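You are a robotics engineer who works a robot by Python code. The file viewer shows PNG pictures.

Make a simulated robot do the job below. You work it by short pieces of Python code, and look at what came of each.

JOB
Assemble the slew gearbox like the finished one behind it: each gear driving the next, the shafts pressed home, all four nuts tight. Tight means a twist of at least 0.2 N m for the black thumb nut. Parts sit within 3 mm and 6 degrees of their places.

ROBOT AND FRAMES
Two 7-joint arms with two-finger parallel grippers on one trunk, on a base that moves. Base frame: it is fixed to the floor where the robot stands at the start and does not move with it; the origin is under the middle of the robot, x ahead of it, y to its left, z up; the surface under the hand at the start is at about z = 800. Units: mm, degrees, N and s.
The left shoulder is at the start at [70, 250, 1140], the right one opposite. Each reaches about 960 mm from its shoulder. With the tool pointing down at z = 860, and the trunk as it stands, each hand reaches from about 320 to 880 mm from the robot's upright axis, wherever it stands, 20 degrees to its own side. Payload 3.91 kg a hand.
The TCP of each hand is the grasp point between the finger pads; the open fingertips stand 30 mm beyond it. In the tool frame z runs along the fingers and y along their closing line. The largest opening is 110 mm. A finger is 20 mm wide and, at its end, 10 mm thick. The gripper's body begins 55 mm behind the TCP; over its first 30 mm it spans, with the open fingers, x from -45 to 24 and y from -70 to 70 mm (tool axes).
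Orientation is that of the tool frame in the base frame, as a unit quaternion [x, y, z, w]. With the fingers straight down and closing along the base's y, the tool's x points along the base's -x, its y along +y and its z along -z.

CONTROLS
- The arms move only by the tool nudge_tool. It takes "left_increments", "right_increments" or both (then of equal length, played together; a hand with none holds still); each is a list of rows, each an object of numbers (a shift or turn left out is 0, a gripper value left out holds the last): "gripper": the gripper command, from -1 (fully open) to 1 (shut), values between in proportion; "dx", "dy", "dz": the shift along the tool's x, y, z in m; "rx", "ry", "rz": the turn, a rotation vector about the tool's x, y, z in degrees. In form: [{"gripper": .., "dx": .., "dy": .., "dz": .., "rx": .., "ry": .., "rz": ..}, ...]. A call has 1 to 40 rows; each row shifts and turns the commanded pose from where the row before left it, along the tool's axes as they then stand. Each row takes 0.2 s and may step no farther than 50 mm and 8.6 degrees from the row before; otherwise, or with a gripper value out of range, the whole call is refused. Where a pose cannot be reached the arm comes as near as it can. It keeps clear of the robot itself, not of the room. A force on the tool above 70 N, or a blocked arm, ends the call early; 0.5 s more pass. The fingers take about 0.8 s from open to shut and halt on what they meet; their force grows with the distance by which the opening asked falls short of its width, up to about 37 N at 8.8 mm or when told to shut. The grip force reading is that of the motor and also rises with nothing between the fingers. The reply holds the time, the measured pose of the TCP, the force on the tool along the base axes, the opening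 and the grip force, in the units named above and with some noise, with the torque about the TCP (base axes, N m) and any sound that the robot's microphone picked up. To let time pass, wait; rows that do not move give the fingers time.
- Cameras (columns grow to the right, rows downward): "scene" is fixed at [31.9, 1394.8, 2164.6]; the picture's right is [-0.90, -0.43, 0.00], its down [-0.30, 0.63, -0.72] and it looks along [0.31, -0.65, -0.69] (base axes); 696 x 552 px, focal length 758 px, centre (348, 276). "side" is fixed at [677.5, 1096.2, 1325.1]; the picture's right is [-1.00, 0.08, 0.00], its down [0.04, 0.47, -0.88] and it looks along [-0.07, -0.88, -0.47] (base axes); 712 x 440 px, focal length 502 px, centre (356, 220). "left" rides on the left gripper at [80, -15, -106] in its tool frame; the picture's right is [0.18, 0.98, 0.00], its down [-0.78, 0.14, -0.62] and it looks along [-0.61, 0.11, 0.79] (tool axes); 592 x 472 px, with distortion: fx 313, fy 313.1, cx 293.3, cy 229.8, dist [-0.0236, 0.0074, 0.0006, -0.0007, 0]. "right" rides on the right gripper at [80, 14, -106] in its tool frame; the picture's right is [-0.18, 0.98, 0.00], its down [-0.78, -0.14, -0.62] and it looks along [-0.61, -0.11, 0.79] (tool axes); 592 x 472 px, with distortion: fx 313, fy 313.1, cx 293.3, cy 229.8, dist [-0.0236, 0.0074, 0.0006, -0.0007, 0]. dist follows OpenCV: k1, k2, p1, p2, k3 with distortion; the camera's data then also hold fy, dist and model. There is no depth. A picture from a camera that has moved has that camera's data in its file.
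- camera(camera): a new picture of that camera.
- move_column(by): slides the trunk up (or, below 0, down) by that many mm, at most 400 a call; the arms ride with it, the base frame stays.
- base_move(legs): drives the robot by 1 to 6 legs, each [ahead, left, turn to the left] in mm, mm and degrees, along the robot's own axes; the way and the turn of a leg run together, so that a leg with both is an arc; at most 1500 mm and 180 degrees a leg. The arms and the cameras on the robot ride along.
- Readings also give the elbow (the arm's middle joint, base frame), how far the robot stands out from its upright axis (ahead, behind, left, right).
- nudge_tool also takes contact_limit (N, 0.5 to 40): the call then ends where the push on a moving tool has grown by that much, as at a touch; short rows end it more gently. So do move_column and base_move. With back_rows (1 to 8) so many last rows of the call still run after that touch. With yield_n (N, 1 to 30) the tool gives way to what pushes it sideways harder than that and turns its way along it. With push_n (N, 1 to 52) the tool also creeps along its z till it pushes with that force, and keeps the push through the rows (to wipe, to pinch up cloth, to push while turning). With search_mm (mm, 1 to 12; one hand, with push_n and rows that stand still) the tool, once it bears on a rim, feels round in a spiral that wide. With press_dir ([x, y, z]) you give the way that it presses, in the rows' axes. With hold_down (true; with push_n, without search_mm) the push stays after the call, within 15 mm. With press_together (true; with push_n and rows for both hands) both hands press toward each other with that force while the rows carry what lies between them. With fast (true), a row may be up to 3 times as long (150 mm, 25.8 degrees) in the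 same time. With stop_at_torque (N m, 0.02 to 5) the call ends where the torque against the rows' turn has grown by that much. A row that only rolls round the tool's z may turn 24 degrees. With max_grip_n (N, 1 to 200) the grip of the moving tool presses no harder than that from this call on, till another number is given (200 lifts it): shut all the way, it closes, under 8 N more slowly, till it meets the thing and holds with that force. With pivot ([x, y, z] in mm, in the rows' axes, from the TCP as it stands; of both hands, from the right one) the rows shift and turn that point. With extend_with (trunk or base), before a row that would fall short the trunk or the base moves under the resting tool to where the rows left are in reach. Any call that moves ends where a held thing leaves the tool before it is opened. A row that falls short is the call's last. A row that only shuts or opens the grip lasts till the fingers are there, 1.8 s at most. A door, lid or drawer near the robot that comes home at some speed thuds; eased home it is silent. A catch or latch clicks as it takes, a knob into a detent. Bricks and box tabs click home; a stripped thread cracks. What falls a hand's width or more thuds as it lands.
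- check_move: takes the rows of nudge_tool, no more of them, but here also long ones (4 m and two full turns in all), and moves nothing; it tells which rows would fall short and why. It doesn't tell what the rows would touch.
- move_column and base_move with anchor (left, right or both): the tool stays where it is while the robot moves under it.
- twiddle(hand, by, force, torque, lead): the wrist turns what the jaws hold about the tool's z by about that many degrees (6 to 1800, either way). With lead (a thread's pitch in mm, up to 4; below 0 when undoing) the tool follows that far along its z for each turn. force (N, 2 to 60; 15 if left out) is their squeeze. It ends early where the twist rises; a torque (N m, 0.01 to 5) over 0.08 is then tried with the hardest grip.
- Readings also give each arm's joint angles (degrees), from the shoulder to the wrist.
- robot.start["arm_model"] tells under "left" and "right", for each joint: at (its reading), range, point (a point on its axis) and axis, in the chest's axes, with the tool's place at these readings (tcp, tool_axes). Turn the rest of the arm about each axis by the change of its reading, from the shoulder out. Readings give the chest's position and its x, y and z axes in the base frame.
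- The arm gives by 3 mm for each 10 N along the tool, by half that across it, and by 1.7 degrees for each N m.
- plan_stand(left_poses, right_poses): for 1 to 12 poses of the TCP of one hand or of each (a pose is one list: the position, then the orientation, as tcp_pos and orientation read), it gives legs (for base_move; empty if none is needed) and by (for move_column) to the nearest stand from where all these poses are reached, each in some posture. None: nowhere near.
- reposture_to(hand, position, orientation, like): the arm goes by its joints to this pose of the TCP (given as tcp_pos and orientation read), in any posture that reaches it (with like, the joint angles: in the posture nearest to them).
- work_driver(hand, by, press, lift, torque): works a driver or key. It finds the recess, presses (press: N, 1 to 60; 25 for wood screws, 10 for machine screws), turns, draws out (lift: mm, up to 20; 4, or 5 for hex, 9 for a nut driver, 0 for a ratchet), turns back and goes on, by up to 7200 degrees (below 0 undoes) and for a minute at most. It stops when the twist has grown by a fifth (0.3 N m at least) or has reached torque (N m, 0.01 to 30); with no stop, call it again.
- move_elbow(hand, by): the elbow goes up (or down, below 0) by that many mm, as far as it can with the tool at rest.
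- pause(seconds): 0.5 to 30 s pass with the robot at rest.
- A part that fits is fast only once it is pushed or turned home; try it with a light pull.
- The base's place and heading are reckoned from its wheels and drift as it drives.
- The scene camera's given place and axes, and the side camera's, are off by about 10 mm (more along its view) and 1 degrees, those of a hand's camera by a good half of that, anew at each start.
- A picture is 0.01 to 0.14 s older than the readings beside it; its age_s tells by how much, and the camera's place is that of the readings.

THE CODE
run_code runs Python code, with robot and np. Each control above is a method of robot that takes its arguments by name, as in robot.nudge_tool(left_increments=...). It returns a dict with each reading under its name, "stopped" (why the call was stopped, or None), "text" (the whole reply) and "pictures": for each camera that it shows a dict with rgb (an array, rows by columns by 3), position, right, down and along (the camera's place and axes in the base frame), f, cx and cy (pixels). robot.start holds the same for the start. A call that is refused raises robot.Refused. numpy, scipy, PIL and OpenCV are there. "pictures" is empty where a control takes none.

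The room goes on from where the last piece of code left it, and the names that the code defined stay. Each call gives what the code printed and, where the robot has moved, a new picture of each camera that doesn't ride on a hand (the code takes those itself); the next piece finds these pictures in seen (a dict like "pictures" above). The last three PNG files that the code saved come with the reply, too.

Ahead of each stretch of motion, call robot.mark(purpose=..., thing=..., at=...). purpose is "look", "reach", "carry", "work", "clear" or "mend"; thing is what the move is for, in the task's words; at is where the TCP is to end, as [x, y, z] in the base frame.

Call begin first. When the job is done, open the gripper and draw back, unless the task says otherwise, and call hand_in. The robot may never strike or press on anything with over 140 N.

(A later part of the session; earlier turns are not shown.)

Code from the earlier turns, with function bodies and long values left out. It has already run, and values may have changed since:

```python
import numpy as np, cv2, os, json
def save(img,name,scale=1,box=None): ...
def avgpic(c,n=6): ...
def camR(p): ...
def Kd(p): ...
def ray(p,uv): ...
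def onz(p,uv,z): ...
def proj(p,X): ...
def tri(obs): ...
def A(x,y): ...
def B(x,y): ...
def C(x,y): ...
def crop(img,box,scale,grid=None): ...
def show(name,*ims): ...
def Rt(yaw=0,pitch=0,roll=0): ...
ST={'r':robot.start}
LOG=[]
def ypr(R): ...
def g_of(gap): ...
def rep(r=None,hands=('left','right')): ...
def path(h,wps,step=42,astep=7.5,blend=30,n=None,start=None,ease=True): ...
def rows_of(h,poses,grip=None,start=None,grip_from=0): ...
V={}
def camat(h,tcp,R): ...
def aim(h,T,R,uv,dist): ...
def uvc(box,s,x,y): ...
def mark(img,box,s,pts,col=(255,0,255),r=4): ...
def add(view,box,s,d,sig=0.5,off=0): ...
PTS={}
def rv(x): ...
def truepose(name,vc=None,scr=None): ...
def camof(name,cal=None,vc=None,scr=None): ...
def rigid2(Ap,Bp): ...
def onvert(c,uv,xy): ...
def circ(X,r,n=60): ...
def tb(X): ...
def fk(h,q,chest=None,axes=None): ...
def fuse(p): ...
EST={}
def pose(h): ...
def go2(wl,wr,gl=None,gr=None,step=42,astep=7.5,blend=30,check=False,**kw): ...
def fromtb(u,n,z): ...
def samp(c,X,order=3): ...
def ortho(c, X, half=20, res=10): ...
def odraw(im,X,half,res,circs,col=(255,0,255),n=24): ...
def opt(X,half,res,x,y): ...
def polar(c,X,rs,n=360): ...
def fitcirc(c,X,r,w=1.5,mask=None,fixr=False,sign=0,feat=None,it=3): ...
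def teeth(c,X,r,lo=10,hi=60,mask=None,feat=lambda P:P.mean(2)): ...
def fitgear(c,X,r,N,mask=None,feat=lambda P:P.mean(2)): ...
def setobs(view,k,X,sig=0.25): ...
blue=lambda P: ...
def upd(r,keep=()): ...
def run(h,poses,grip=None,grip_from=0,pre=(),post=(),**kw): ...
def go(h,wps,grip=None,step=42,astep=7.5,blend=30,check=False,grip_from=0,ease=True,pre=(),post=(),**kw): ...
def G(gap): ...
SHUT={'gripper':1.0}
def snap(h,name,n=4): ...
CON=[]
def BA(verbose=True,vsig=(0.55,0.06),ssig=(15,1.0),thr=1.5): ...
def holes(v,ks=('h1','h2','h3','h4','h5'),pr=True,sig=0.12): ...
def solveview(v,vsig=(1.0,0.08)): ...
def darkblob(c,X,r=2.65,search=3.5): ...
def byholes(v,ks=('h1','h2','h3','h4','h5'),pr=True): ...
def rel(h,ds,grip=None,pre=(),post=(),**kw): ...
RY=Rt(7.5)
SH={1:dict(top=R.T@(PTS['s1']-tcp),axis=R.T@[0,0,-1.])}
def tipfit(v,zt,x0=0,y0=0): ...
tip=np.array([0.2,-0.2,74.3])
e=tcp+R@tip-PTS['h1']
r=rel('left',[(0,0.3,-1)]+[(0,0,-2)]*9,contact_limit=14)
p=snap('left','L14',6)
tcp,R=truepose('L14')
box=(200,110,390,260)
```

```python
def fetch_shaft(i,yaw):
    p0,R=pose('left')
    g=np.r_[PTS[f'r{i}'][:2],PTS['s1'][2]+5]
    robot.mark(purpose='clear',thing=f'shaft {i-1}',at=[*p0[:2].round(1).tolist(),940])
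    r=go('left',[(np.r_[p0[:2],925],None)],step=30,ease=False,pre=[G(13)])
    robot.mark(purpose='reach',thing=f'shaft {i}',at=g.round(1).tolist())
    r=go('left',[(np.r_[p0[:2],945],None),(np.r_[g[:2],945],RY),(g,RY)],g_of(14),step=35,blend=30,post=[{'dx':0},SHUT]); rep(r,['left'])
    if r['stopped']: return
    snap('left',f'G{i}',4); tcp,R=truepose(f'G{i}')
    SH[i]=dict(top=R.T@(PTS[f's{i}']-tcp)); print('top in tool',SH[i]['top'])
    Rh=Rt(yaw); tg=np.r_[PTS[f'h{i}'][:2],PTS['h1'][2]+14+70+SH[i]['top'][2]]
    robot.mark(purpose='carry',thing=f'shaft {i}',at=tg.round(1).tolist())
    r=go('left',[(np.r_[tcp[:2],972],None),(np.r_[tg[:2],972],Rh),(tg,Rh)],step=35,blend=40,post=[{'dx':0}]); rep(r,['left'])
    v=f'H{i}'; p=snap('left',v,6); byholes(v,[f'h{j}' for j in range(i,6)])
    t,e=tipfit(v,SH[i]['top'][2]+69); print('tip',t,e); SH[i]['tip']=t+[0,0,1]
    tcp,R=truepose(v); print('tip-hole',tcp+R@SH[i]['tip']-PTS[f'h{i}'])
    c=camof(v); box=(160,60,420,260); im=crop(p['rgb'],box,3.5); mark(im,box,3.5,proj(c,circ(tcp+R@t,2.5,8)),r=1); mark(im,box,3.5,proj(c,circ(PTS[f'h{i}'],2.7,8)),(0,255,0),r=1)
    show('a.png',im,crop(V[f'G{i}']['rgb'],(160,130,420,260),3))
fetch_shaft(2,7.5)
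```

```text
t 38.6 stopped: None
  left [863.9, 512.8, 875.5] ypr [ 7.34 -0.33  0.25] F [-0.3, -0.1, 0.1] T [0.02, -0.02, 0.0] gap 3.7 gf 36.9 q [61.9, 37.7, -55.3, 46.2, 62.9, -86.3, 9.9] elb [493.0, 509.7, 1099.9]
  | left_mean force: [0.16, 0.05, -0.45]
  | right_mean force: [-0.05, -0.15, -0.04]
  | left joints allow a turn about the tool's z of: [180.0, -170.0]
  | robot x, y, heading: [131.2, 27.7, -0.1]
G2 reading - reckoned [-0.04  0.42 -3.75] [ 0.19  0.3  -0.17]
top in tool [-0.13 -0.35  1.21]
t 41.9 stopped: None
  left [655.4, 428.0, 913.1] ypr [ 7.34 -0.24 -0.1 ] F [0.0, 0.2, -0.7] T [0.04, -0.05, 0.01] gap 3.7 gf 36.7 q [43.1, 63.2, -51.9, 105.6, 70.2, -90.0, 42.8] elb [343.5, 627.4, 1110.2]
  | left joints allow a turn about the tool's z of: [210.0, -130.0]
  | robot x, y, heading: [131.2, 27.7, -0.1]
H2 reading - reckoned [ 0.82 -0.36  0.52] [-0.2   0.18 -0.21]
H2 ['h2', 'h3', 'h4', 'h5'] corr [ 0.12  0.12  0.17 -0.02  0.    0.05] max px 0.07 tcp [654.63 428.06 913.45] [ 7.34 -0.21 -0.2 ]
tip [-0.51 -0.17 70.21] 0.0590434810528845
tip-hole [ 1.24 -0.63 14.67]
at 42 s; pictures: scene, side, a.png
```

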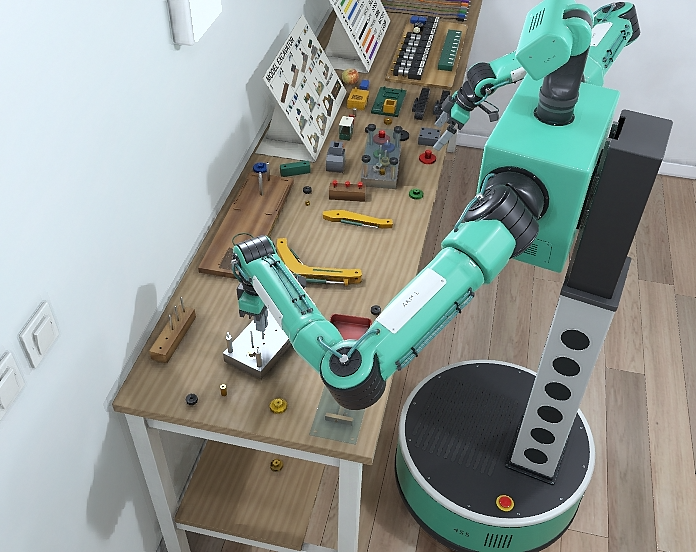

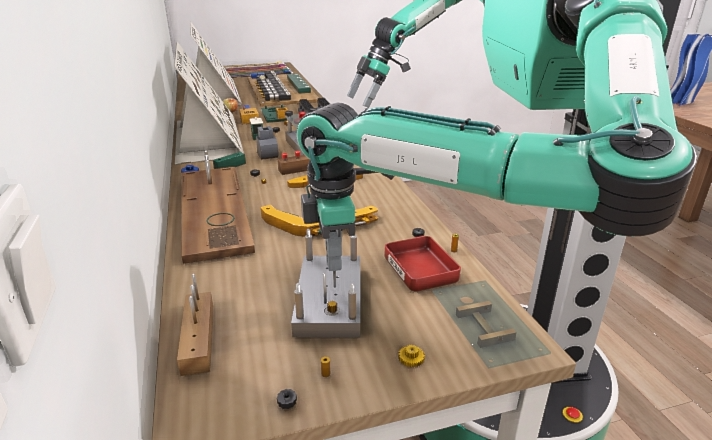

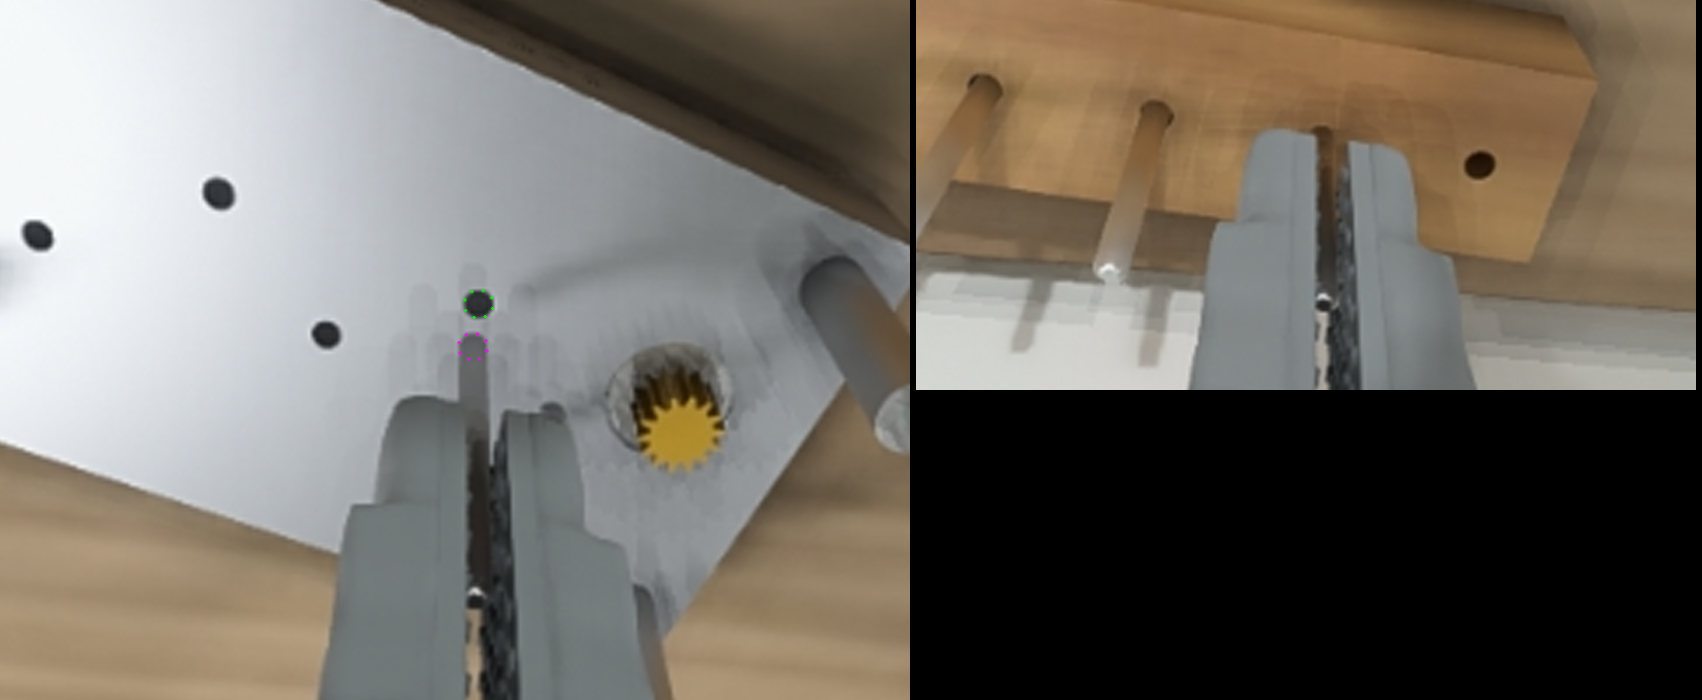

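```python
def press_shaft(i):
    tcp,R=truepose(f'H{i}'); EST['left']=(tcp,R); e=tcp+R@SH[i]['tip']-PTS[f'h{i}']
    robot.mark(purpose='work',thing=f'shaft {i}',at=(tcp-e-[0,0,14.6]).round(1).tolist())
    h=e[2]; ds=[(-e[0]*.6,-e[1]*.6,-(h-2)/3),(-e[0]*.4,-e[1]*.4,-(h-2)/3),(0,0,-(h-2)/3),(0,0,-1.5),(0,0,-1.5)]+[(0,0,-2.5)]*7
    r=rel('left',ds,contact_limit=14); rep(r,['left'])
    v=f'I{i}'; p=snap('left',v,4)
    if i<5: byholes(v,[f'h{j}' for j in range(i+1,6)])
    tcp,R=truepose(v); print('tip-hole',tcp+R@SH[i]['tip']-PTS[f'h{i}'])
    if p['dr'] is not None: EST['left']=p['dr']
press_shaft(2)
```

```text
t 44.6 stopped: None
  left [654.3, 427.5, 882.7] ypr [ 7.34 -0.11  0.01] F [0.5, 3.3, 8.9] T [0.11, 0.09, -0.01] gap 3.7 gf 37.0 q [40.8, 62.2, -52.9, 103.9, 67.9, -87.1, 42.3] elb [335.5, 624.9, 1099.6]
  | left joints allow a turn about the tool's z of: [210.0, -150.0]
  | robot x, y, heading: [131.2, 27.7, -0.1]
  | heard: snap
I2 reading - reckoned [-0.01 -0.94  2.34] [ 0.22 -0.06 -0.08]
I2 ['h3', 'h4', 'h5'] corr [-0.02  0.49  0.75 -0.02  0.    0.04] max px 0.06 tcp [653.36 428.25 883.37] [ 7.3  -0.12 -0.01]
tip-hole [  0.04  -0.2  -15.41]
at 45 s; pictures: scene, side
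```

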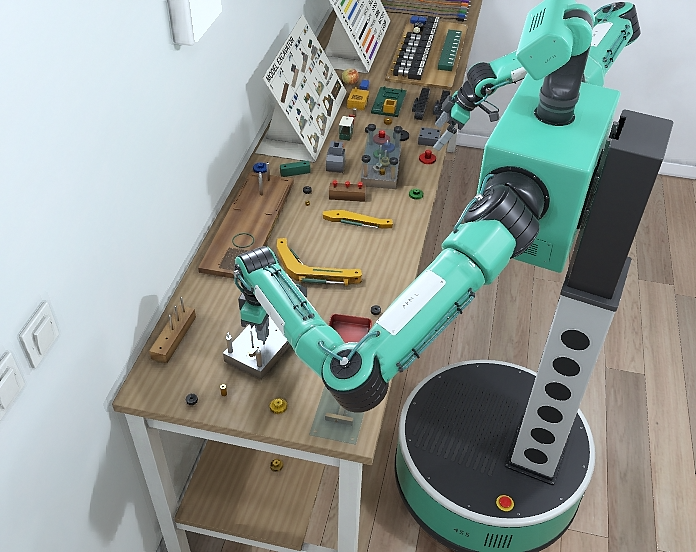

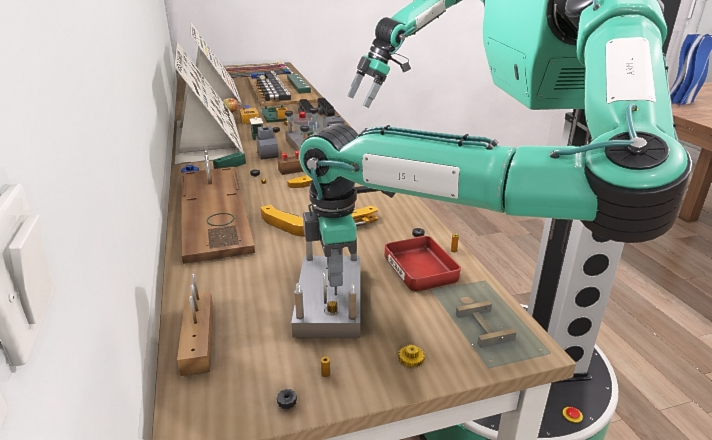

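```python
fetch_shaft(3,-12)
```

```text
t 50.0 stopped: None
  left [866.1, 482.0, 879.7] ypr [ 7.8   0.11 -0.01] F [0.1, 0.6, -0.2] T [0.0, -0.01, 0.01] gap 3.5 gf 36.8 q [61.4, 37.0, -54.9, 50.1, 62.2, -87.5, 14.3] elb [494.5, 505.3, 1094.1]
  | left_mean force: [-0.28, 0.17, 0.02]
  | right_mean force: [0.16, 0.19, 0.03]
  | left joints allow a turn about the tool's z of: [180.0, -160.0]
  | robot x, y, heading: [131.2, 27.7, -0.1]
G3 reading - reckoned [-1.91 -0.79 -0.17] [ 0.06 -0.1   0.23]
top in tool [-2.01  0.69  4.84]
t 52.7 stopped: None
  left [670.7, 404.7, 916.5] ypr [-12.06   0.23   0.02] F [0.1, 0.1, -0.8] T [0.0, 0.01, -0.03] gap 3.5 gf 36.7 q [45.6, 59.6, -53.3, 104.5, 68.8, -91.5, 25.4] elb [361.6, 615.3, 1101.2]
  | left joints allow a turn about the tool's z of: [200.0, -150.0]
  | robot x, y, heading: [131.2, 27.7, -0.1]
H3 reading - reckoned [1.97 1.52 0.19] [-0.12 -0.25 -0.09]
H3 ['h3', 'h4', 'h5'] corr [ 0.32  0.07  0.22 -0.01 -0.01  0.03] max px 0.06 tcp [670.4  404.74 916.8 ] [-12.07   0.28  -0.07]
tip [-1.2  -0.21 73.85] 0.03306078285074635
tip-hole [ 3.75  0.97 14.39]
at 53 s; pictures: scene, side, a.png
```

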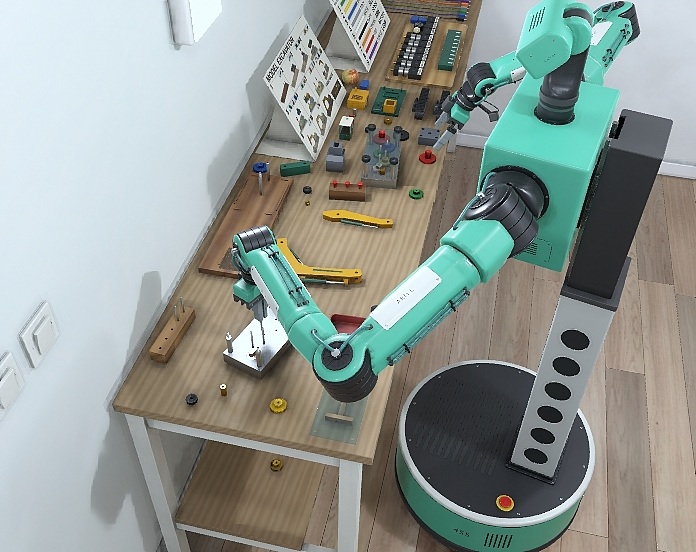

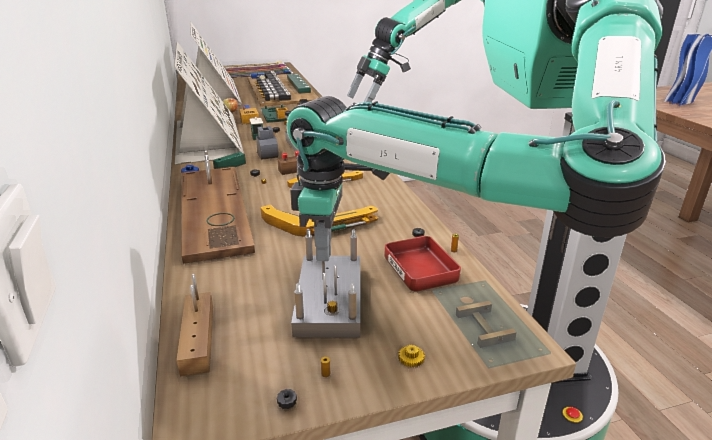

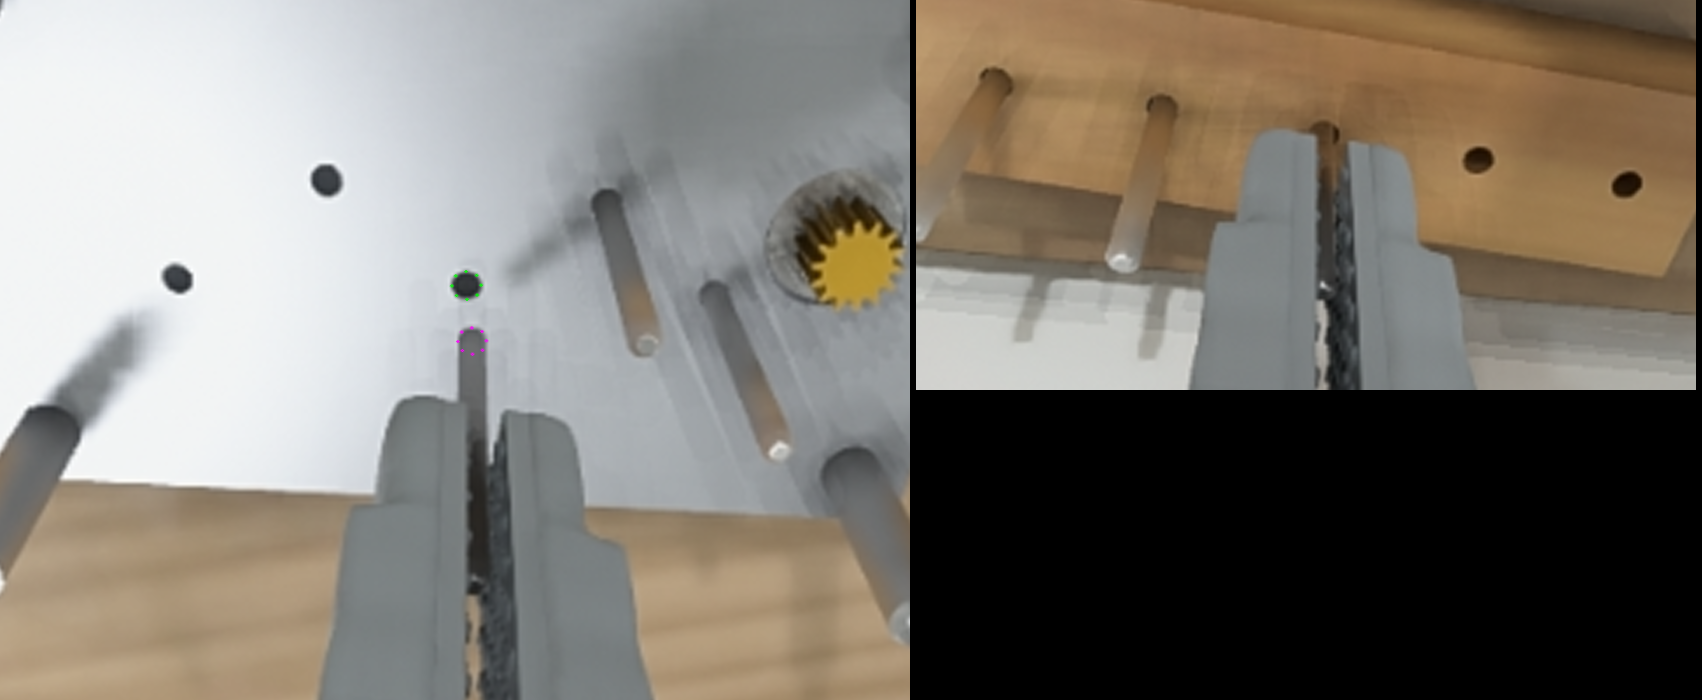

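```python
def byrack(i):
    v=f'G{i}'; c=camof(v); keep=EST.get('left')
    for j in range(1,i):
        k=f'r{j}'; uv=proj(c,PTS[k])[0]
        if uv[0]>580: continue
        X,q=darkblob(c,PTS[k],2.9); X,rr,e=fitcirc(c,X,2.9,w=1.2,sign=1)
        if q>.75 and e<0.1: setobs(v,k,X,0.15); print(k,X-PTS[k],round(rr,2))
    print(solveview(v)); tcp,R=truepose(v); SH[i]['top']=R.T@(PTS[f's{i}']-tcp); print('top',SH[i]['top'],'rack',R.T@(PTS[f'r{i}']-tcp))
    t,e=tipfit(f'H{i}',SH[i]['top'][2]+69); SH[i]['tip']=t+[0,0,1]; print('tip',t); EST['left']=keep
byrack(3)
press_shaft(3)
```

```text
r1 [-0.7  -0.48  0.  ] 2.88
r2 [-0.58 -0.3   0.  ] 2.88
(array([ 0.35,  0.11,  0.55,  0.02, -0.  , -0.02]), np.float64(0.10299690537223682))
top [-1.64  0.63  5.39] rack [-1.53  0.41 52.42]
tip [-1.45 -0.16 74.4 ]
t 55.4 stopped: None
  left [666.2, 402.9, 887.5] ypr [-11.93   0.32   0.26] F [0.1, 1.9, 9.4] T [0.06, 0.08, 0.01] gap 3.5 gf 37.9 q [43.1, 58.9, -54.3, 103.4, 66.6, -88.7, 25.2] elb [357.0, 613.8, 1093.8]
  | left joints allow a turn about the tool's z of: [200.0, -160.0]
  | robot x, y, heading: [131.2, 27.7, -0.1]
  | heard: snap
I3 reading - reckoned [-0.98 -0.53  3.54] [ 0.24 -0.09 -0.  ]
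I3 ['h4', 'h5'] corr [ 0.74  0.19  0.19 -0.   -0.01  0.02] max px 0.03 tcp [666.16 403.44 888.18] [-12.05   0.32   0.18]
tip-hole [ -0.1   -0.03 -14.77]
at 55 s; pictures: scene, side
```

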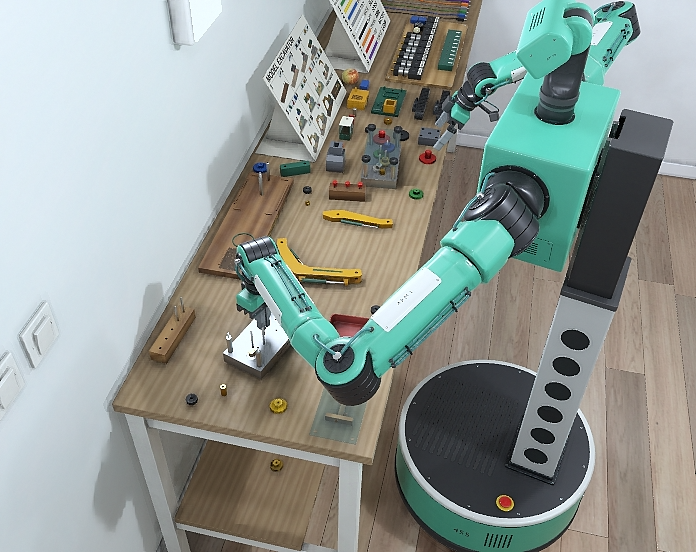

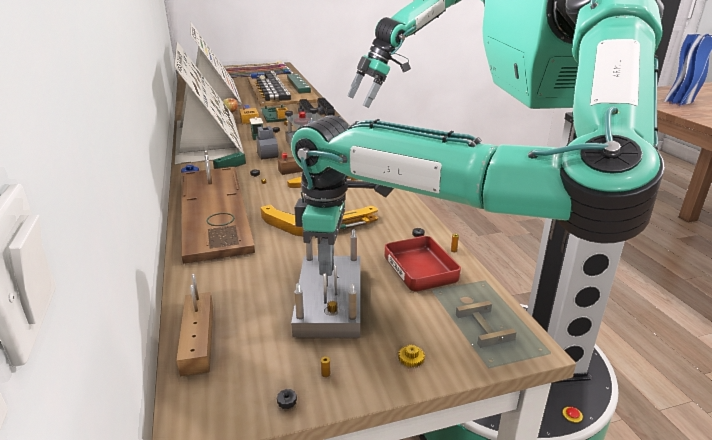

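```python
fetch_shaft(4,7.5); byrack(4)
```

```text
t 60.7 stopped: None
  left [871.3, 451.5, 879.6] ypr [ 7.22 -0.21  0.24] F [0.3, 0.0, 0.0] T [0.05, 0.01, 0.0] gap 3.5 gf 37.2 q [61.1, 34.7, -54.6, 50.9, 60.7, -88.2, 16.4] elb [500.1, 492.5, 1090.5]
  | left_mean force: [0.03, -0.05, -0.26]
  | right_mean force: [0.17, -0.3, -0.16]
  | left joints allow a turn about the tool's z of: [190.0, -160.0]
  | robot x, y, heading: [131.2, 27.7, -0.1]
G4 reading - reckoned [-1.   -1.42 -0.36] [ 0.2   0.15 -0.29]
top in tool [-1.34  1.44  4.66]
t 63.8 stopped: None
  left [648.6, 378.2, 916.3] ypr [ 7.68 -0.13 -0.22] F [0.2, -0.1, -0.1] T [-0.03, -0.01, 0.02] gap 3.5 gf 36.7 q [41.9, 58.4, -50.5, 109.3, 67.2, -93.7, 49.2] elb [355.9, 612.1, 1091.1]
  | left joints allow a turn about the tool's z of: [220.0, -130.0]
  | robot x, y, heading: [131.2, 27.7, -0.1]
H4 reading - reckoned [-0.76 -0.66 -0.45] [-0.22  0.05  0.12]
H4 ['h4', 'h5'] corr [ 0.55 -0.2   0.01 -0.01 -0.01  0.01] max px 0.03 tcp [648.07 378.61 915.77] [ 7.63 -0.08 -0.22]
tip [-1.28 -0.21 73.66] 0.04231453199609682
tip-hole [ 1.03 -1.19 13.54]
r1 [ 0.16 -1.94  0.  ] 2.85
r2 [ 0.23 -1.78  0.  ] 2.87
r3 [ 0.22 -1.69  0.  ] 2.84
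(array([-0.47,  1.47,  0.53,  0.02,  0.  , -0.02]), np.float64(0.07197047461394845))
top [-1.63 -0.08  5.19] rack [-1.57 -0.45 52.22]
tip [-1.51 -0.17 74.19]
at 64 s; pictures: scene, side, a.png
```

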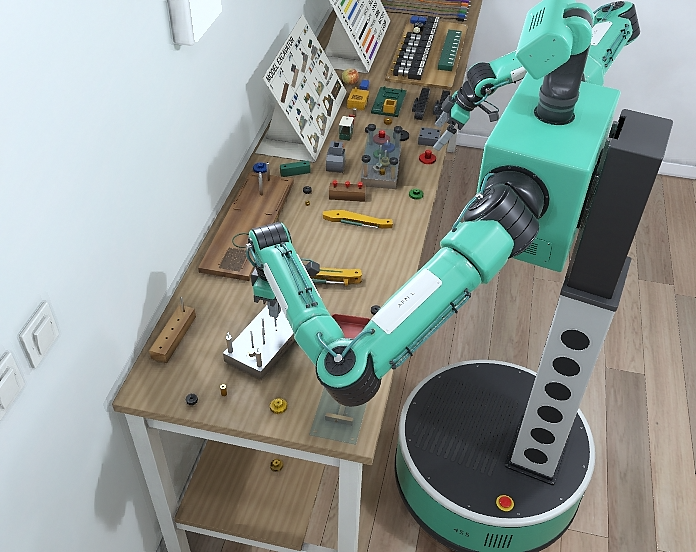

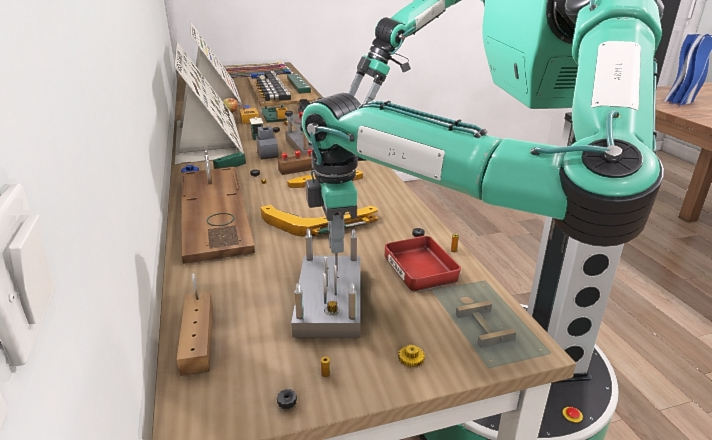

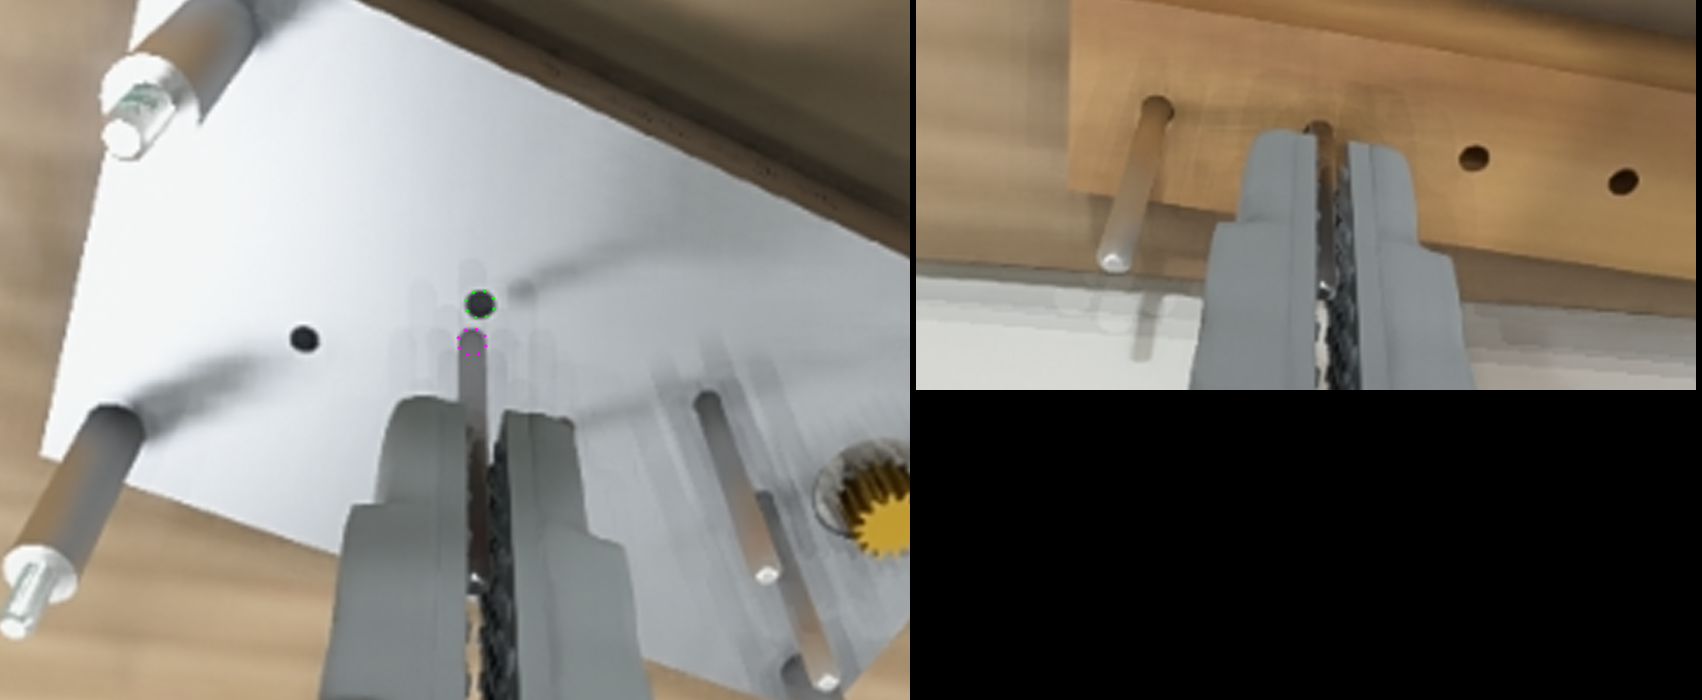

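```python
add('H4',(160,60),3.5,dict(stFR=(121,137),stBR=(14,628),t2=(768,574),t1=(828,682)),0.3)
add('H3',(160,60),3.5,dict(t2=(647,346),t1=(779,450)),0.3)
for i in range(1,6):
    PTS[f't{i}']=np.r_[PTS[f'h{i}'][:2],883.]; CON.append(((f't{i}',f'h{i}'),lambda a,b:(a[:2]-b[:2])/0.3))
    if i>1: CON.append(((f't{i}','t1'),lambda a,b:(a[2]-b[2])/0.2))
press_shaft(4)
if 'snap' in ST['r']['text'] and not ST['r']['stopped']:
    fetch_shaft(5,-10); byrack(5)
```

```text
t 66.5 stopped: None
  left [647.9, 379.3, 887.3] ypr [ 7.8  -0.11  0.12] F [-4.8, 1.0, 6.4] T [0.04, 0.18, 0.01] gap 3.5 gf 37.0 q [39.9, 57.6, -51.6, 107.6, 64.8, -91.1, 48.5] elb [355.5, 608.3, 1078.0]
  | left joints allow a turn about the tool's z of: [220.0, -140.0]
  | robot x, y, heading: [131.1, 27.7, -0.1]
  | heard: snap
I4 reading - reckoned [-0.62  0.09  3.14] [ 0.27 -0.02  0.01]
I4 ['h5'] corr [ 0.84 -0.55  0.48 -0.01 -0.01  0.  ] max px 0.01 tcp [647.03 379.26 887.87] [ 7.64 -0.02  0.04]
tip-hole [  0.25  -0.12 -14.88]
t 71.8 stopped: None
  left [877.3, 423.0, 879.5] ypr [ 7.8  -0.22  0.13] F [-0.2, 0.1, 0.2] T [-0.03, 0.01, 0.02] gap 4.0 gf 37.1 q [61.4, 32.5, -54.6, 51.2, 59.8, -88.8, 19.1] elb [507.8, 481.6, 1089.9]
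  | left_mean force: [0.05, 0.38, 0.08]
  | right_mean force: [-0.2, 0.01, -0.01]
  | left joints allow a turn about the tool's z of: [190.0, -160.0]
  | robot x, y, heading: [131.2, 27.7, -0.1]
G5 reading - reckoned [ 1.42  0.06 -0.12] [0.05 0.12 0.23]
top in tool [ 1.14 -0.02  4.87]
t 74.6 stopped: None
  left [664.5, 351.6, 915.3] ypr [-10.21   0.09   0.24] F [-0.1, 0.3, 0.6] T [-0.03, 0.01, 0.03] gap 4.0 gf 37.0 q [45.3, 54.4, -53.2, 107.8, 66.0, -95.3, 33.7] elb [384.8, 593.1, 1079.0]
  | left joints allow a turn about the tool's z of: [210.0, -150.0]
  | robot x, y, heading: [131.2, 27.7, -0.1]
H5 reading - reckoned [-1.65  1.43 -1.55] [ 0.15 -0.17 -0.35]
H5 ['h5'] corr [ 0.18 -0.09  0.08 -0.   -0.    0.  ] max px 0.0 tcp [663.8  351.36 914.95] [-10.35   0.14   0.17]
tip [ 1.35 -0.2  73.86] 0.10654473391961268
tip-hole [-2.61  1.57 12.51]
r1 [-0.66 -0.81  0.  ] 2.85
r2 [-0.57 -0.56  0.  ] 2.84
r3 [-0.47 -0.38  0.  ] 2.86
r4 [-0.31 -0.17  0.  ] 2.87
(array([ 0.02, -0.12,  0.69,  0.07,  0.01, -0.12]), np.float64(0.17981702172173186))
top [1.15 0.1  5.56] rack [ 1.32  0.13 52.62]
tip [ 1.05 -0.14 74.56]
at 75 s; pictures: scene, side, a.png
```

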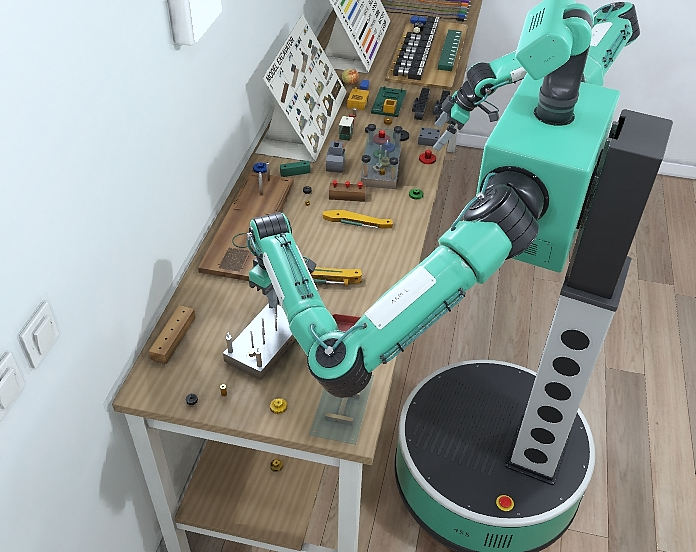

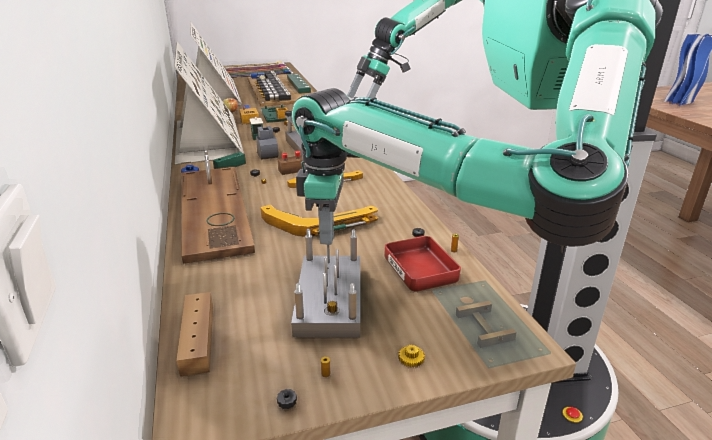

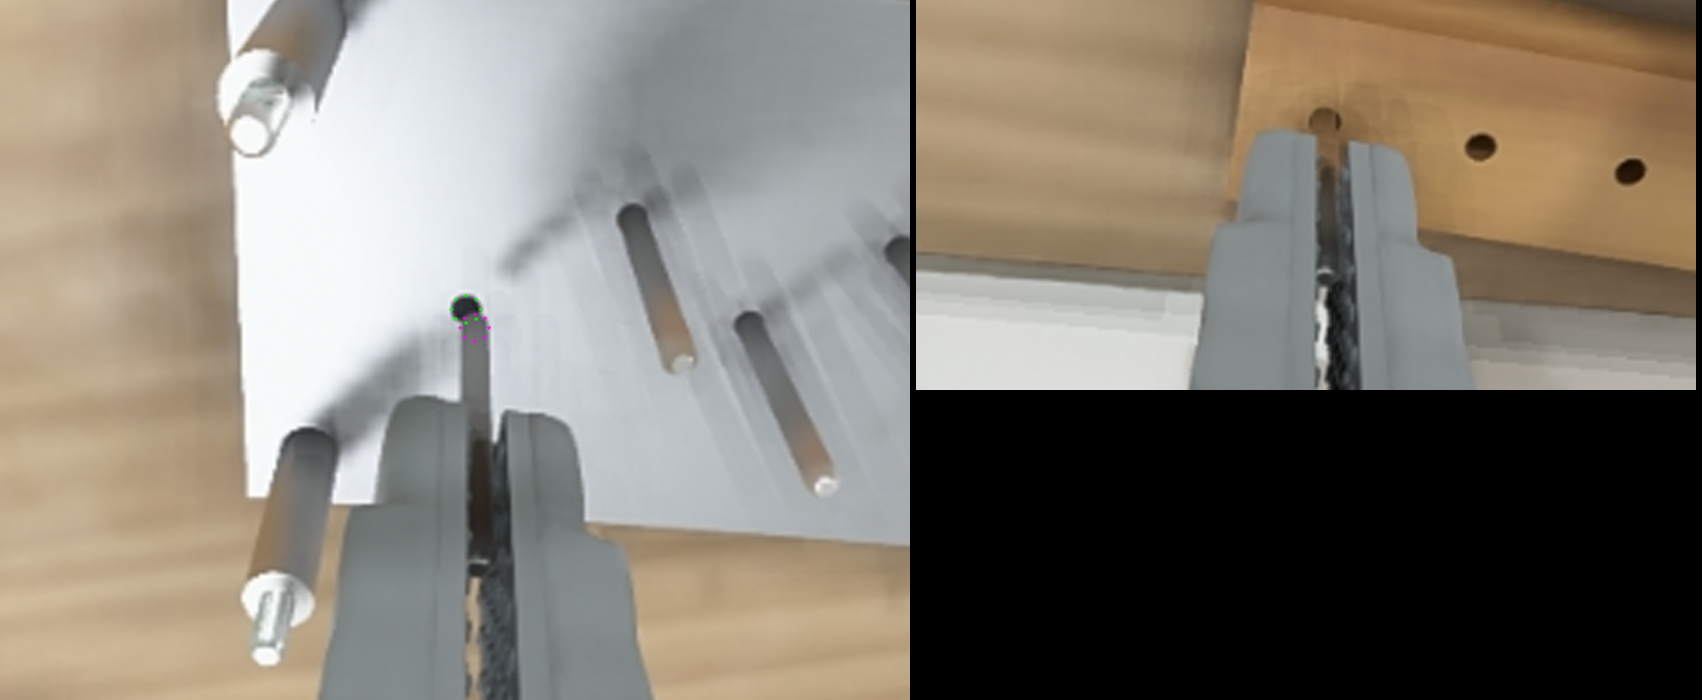

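```python
add('H5',(160,60),3.5,dict(stFR=(249,132),stBR=(266,656),t4=(683,362),t3=(826,487)),0.3)
BA(); print({k:PTS[k] for k in ('stFL','stFR','stBL','stBR','t1','t2','t3','t4','h5')})
tcp,R=truepose('G5'); top=R.T@(PTS['s5']-tcp); rk=R.T@(PTS['r5']-tcp); print(top,rk,tipfit('H5',top[2]+69))
SH[5]['tip']=np.array([1.3,-0.17,top[2]+70])
press_shaft(5)
```

```text
cost 148.0 n 851 L [ 2.27 -0.71  1.42  0.55  0.16  0.12] [0.29 0.23 0.38 0.09 0.07 0.07] R [-4.34  1.15  4.41  0.45  0.1   0.07] [0.42 0.42 0.46 0.14 0.13 0.11] {1: array([-0.24,  0.43, -0.03])}
{'stFL': array([630.99, 488.78, 888.89]), 'stFR': array([616.38, 325.43, 888.7 ]), 'stBL': array([710.4 , 481.53, 888.86]), 'stBR': array([696.14, 318.28, 888.99]), 't1': array([670.88, 448.93, 883.27]), 't2': array([653.67, 428.53, 883.29]), 't3': array([668.08, 403.19, 883.28]), 't4': array([648.01, 379.63, 883.25]), 'h5': array([665.12, 350.07, 827.4 ])}
[1.26 0.07 5.43] [ 1.44  0.14 52.59] (array([ 1.15, -0.11, 74.43]), 0.10221367613194787)
t 77.4 stopped: None
  left [666.9, 349.0, 887.6] ypr [-10.21  -0.02   0.23] F [-1.5, 0.6, 5.2] T [-0.06, 0.12, 0.0] gap 4.0 gf 37.3 q [43.5, 53.2, -54.2, 105.5, 63.9, -92.8, 32.7] elb [379.1, 590.9, 1069.7]
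  | left joints allow a turn about the tool's z of: [210.0, -150.0]
  | robot x, y, heading: [131.2, 27.7, -0.1]
  | heard: snap
I5 reading - reckoned [0.39 0.13 3.49] [-0.    0.11  0.02]
tip-hole [  0.24   0.12 -15.01]
at 77 s; pictures: scene, side
```

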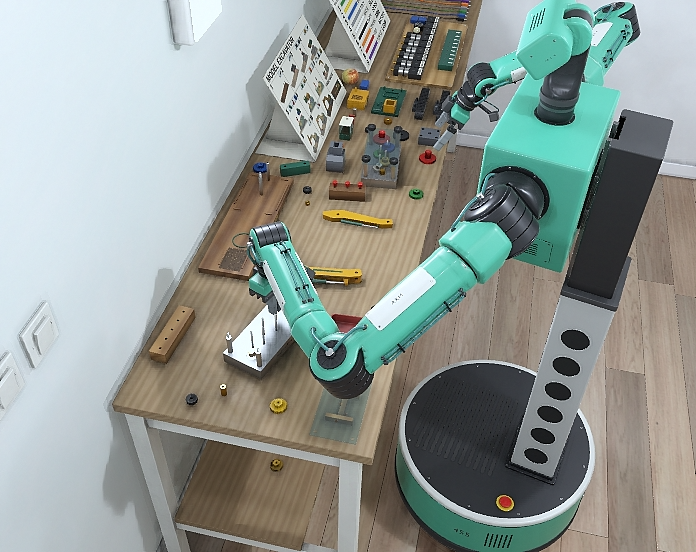

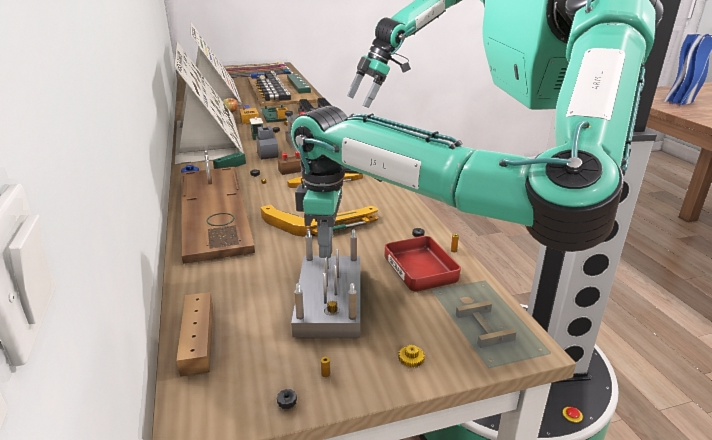

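```python
yel=lambda P:(P[...,0]+P[...,1])/2-P[...,2]
ims=[]
for v in ('L0','L3','L6'):
    c=camof(v); X,rr,e=fitcirc(c,PTS['sp3'],2.7,w=1.2,sign=1); X2,r2,e2=fitcirc(c,PTS['sp3'],5.5,w=1.2,sign=-1,feat=lambda P:P[...,0]+P[...,1]); print(v,X,rr,e,X2,r2,e2)
    setobs(v,'sp3',(X+X2)/2,0.25)
BA(False); print(PTS['sp3'],PTS['sp4'],PTS['sp1'],PTS['yel'],PTS['yelw'],PTS['pFLb'],PTS['nut1'])
for v in ('L3','L6'):
    c=camof(v); az=np.degrees(np.arctan2(*(c['position']-PTS['sp3'])[[1,0]]))
    for z in (797,799,801): print(z,fitcirc(c,np.r_[PTS['sp3'][:2],z],5.5,w=1.2,feat=blue,sign=1,fixr=True,mask=lambda a:np.abs((a-az+180)%360-180)<80))
    ims.append(odraw(ortho(c,PTS['sp3'],22,10),PTS['sp3'],22,10,[(PTS['sp3'],5.5)]))
for k in ('sp3','sp4','sp1'):
    cs=camof('sd'); u=proj(cs,PTS[k])[0]; b=(int(u[0])-12,int(u[1])-8,int(u[0])+12,int(u[1])+28)
    ims.append(mark(crop(cs['rgb'],b,10),b,10,proj(cs,[PTS[k],np.r_[PTS[k][:2],799.3]]),r=2))
show('a.png',*ims)
```

```text
L0 [674.37 572.51 824.07] 2.2050269700985776 0.13558213969368538 [673.01 572.21 824.07] 5.582714293019443 0.1528165326114519
L3 [674.37 572.44 824.07] 2.7003478539049017 0.06306048827422428 [674.27 572.35 824.07] 6.328326224201523 0.18092548609157963
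L6 [674.67 572.35 824.07] 2.7571419574009375 0.09697545144149666 [674.46 572.41 824.07] 6.300010765225593 0.15273620863671003
[674.54 572.56 823.74] [412.   261.64 832.61] [ 814.12 -103.57  806.08] [549.79 551.7  815.09] [549.78 551.72 805.5 ] [620.35 502.57 799.48] [726.65 619.9  809.39]
797 (array([675.08, 572.55, 797.  ]), 5.5, 0.18664538187401675)
799 (array([674.2 , 571.53, 799.  ]), 5.5, 0.20824785726957734)
801 (array([673.45, 570.55, 801.  ]), 5.5, 0.14207630188064735)
797 (array([675.08, 572.32, 797.  ]), 5.5, 0.27667016707539116)
799 (array([674.29, 571.36, 799.  ]), 5.5, 0.17760183766974258)
801 (array([673.37, 570.8 , 801.  ]), 5.5, 0.33047891620564895)
at 77 s; pictures: a.png
```

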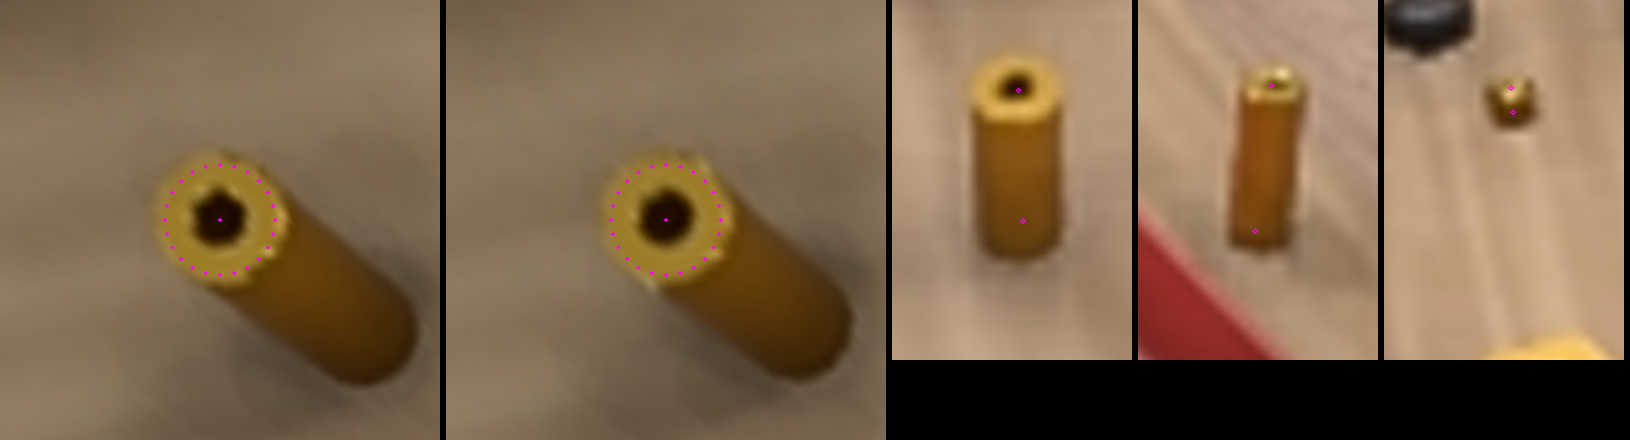

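```python
ZT=797.8; RP=Rt(-5)
p0,R=pose('left')
robot.mark(purpose='clear',thing='shaft 5',at=[*p0[:2].round(1).tolist(),940])
r=go('left',[(np.r_[p0[:2],925],None)],step=30,ease=False,pre=[G(13)])
g=np.r_[PTS['sp3'][:2],ZT+30+10]
robot.mark(purpose='reach',thing='27 mm spacer',at=g.round(1).tolist())
r=go('left',[(np.r_[p0[:2],945],None),(np.r_[g[:2],945],RP),(g+[0,0,40],RP)],g_of(30),step=38,blend=30); rep(r,['left'])
p=snap('left','S3a',4); c=camof('S3a')
def sp_top(v,X0,pr=True):
    c=camof(v); X,q=darkblob(c,X0,2.75,4); X,rr,e=fitcirc(c,X,2.75,w=1.2,sign=1)
    if pr: print(v,'top',X,X-X0,round(rr,2),round(e,3),round(q,2))
    return X
X=sp_top('S3a',PTS['sp3'])
show('a.png',odraw(ortho(c,X,20,10),X,20,10,[(X,6.5)]),crop(p['rgb'],(0,0,592,300),1.4))
```

```text
t 82.8 stopped: None
  left [674.1, 572.6, 876.5] ypr [-4.93 -0.1  -0.35] F [-1.1, 0.1, 0.0] T [0.01, 0.0, 0.01] gap 29.9 gf 0.1 q [39.2, 68.1, -48.9, 87.6, 73.7, -82.0, 9.0] elb [312.4, 645.2, 1124.3]
  | left joints allow a turn about the tool's z of: [180.0, -160.0]
  | robot x, y, heading: [131.2, 27.7, -0.1]
S3a reading - reckoned [-0.61  0.2  -1.41] [-0.31  0.13  0.01]
S3a top [675.   572.61 823.74] [0.46 0.05 0.  ] 2.8 0.058 0.97
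at 83 s; pictures: scene, side, a.png
```

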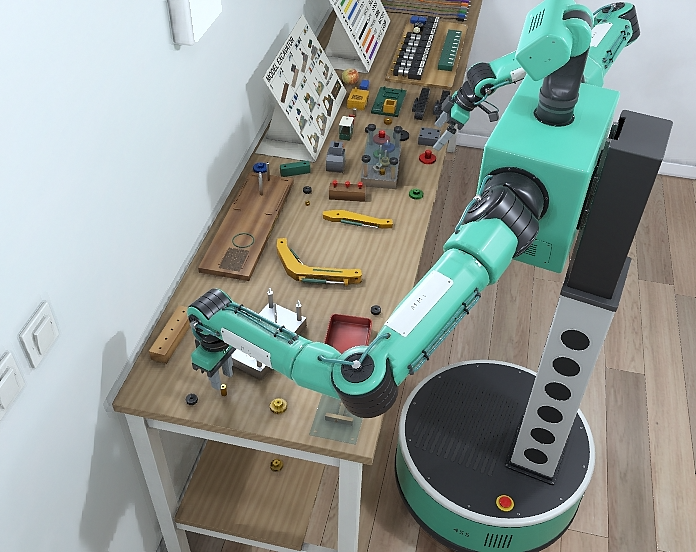

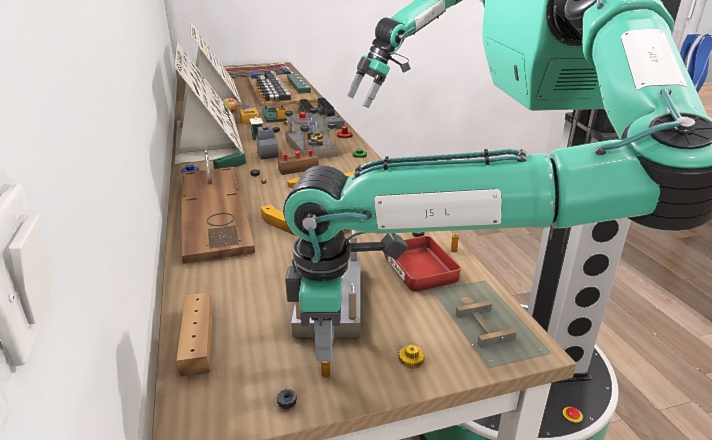

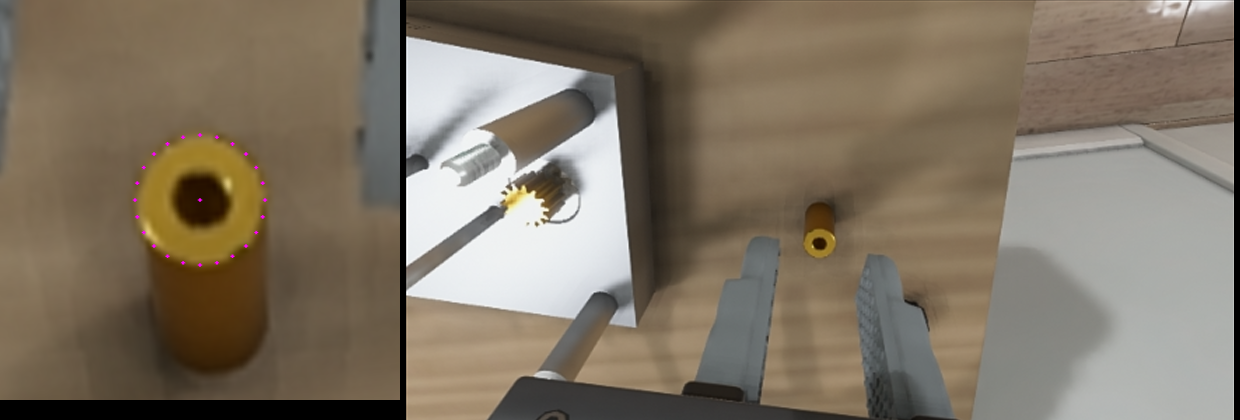

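```python
def toptip(v,X0,r=2.5,dz=-1.0,pr=True,w=1.2,span=100):
    """centre of a shaft's or stud's top, from the far side of its outline"""
    c=camof(v); az=np.degrees(np.arctan2(*(X0-c['position'])[[1,0]]))
    Y,_,e=fitcirc(c,X0+[0,0,dz],r,w=w,mask=lambda a:np.abs((a-az+180)%360-180)<span,fixr=True,it=4)
    return Y-[0,0,dz],e
def sheet(v,ks,half=7,res=16,name='a.png',extra=()):
    c=camof(v); ims=[]
    for k in ks:
        X=PTS[k]; r=2.5 if k[0]=='t' else 3
        ims.append(odraw(ortho(c,X,half,res),X,half,res,[(X,r)],n=8))
    show(name,*ims,*extra)
r=go('left',[(np.r_[X[:2],g[2]],RP)],g_of(26),step=20,post=[SHUT]); rep(r,['left'])
p=snap('left','S3b',4); tcp,R=truepose('S3b'); X=sp_top('S3b',np.r_[X[:2],ZT+27]); HELD={}
HELD['left']=dict(top=R.T@(X-tcp),bot=R.T@(X-[0,0,27]-tcp),R=R.T.copy()); print(HELD)
tg=PTS['t4']+[0,0,20]-RP@HELD['left']['bot']
robot.mark(purpose='carry',thing='27 mm spacer',at=(tg-[0,0,75]).round(1).tolist())
r=go('left',[(np.r_[tcp[:2],tg[2]+12],None),(tg+[0,0,12],RP),(tg,RP)],step=35,blend=40,post=[{'dx':0}]); rep(r,['left'])
p=snap('left','S3c',6)
for k in ('t1','t2','t3','t4','t5'): Y,e=toptip('S3c',PTS[k]); print(k,Y-PTS[k],round(e,3))
c=camof('S3c'); box=(0,0,592,300); im=mark(crop(p['rgb'],box,2.6),box,2.6,proj(c,[PTS[k] for k in ('t1','t2','t3','t4','t5','stFR','stBR','stFL','stBL','pFRt')]),r=2); show('b.png',im)
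```

```text
t 84.3 stopped: None
  left [674.0, 571.8, 839.7] ypr [-5.04 -0.01  0.23] F [-0.4, 0.0, 0.5] T [0.01, 0.0, -0.03] gap 11.3 gf 36.6 q [37.2, 65.9, -49.9, 84.9, 71.3, -78.7, 8.5] elb [315.5, 634.9, 1109.3]
  | left joints allow a turn about the tool's z of: [180.0, -250.0]
  | robot x, y, heading: [131.2, 27.7, -0.1]
S3b reading - reckoned [-0.37  0.33  1.61] [ 0.25  0.01 -0.07]
S3b top [674.76 572.95 824.8 ] [-0.25  0.34  0.  ] 2.98 0.092 0.88
{'left': {'top': array([-0.13, -0.04, 14.61]), 'bot': array([-0.14, -0.16, 41.61]), 'R': array([[-1.  ,  0.09,  0.  ],
       [ 0.09,  1.  ,  0.  ],
       [-0.  ,  0.  , -1.  ]])}}
t 87.5 stopped: None
  left [649.4, 379.8, 946.6] ypr [-5.04  0.34  0.13] F [-0.3, -0.4, -0.2] T [0.0, 0.0, 0.03] gap 11.2 gf 36.6 q [44.7, 59.0, -49.6, 110.9, 69.4, -96.8, 37.4] elb [361.1, 614.2, 1099.0]
  | left joints allow a turn about the tool's z of: [210.0, -140.0]
  | robot x, y, heading: [131.2, 27.7, -0.1]
S3c reading - reckoned [ 1.4 -0.1  1.8] [ 0.05 -0.3  -0.08]
t1 [-0.02  0.37  0.  ] 0.433
t2 [-1.04  0.33  0.  ] 0.073
t3 [0.81 0.3  0.  ] 0.315
t4 [-0.78  0.61  0.  ] 0.112
t5 [-0.88  0.83  0.  ] 0.135
at 88 s; pictures: scene, side, b.png
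```

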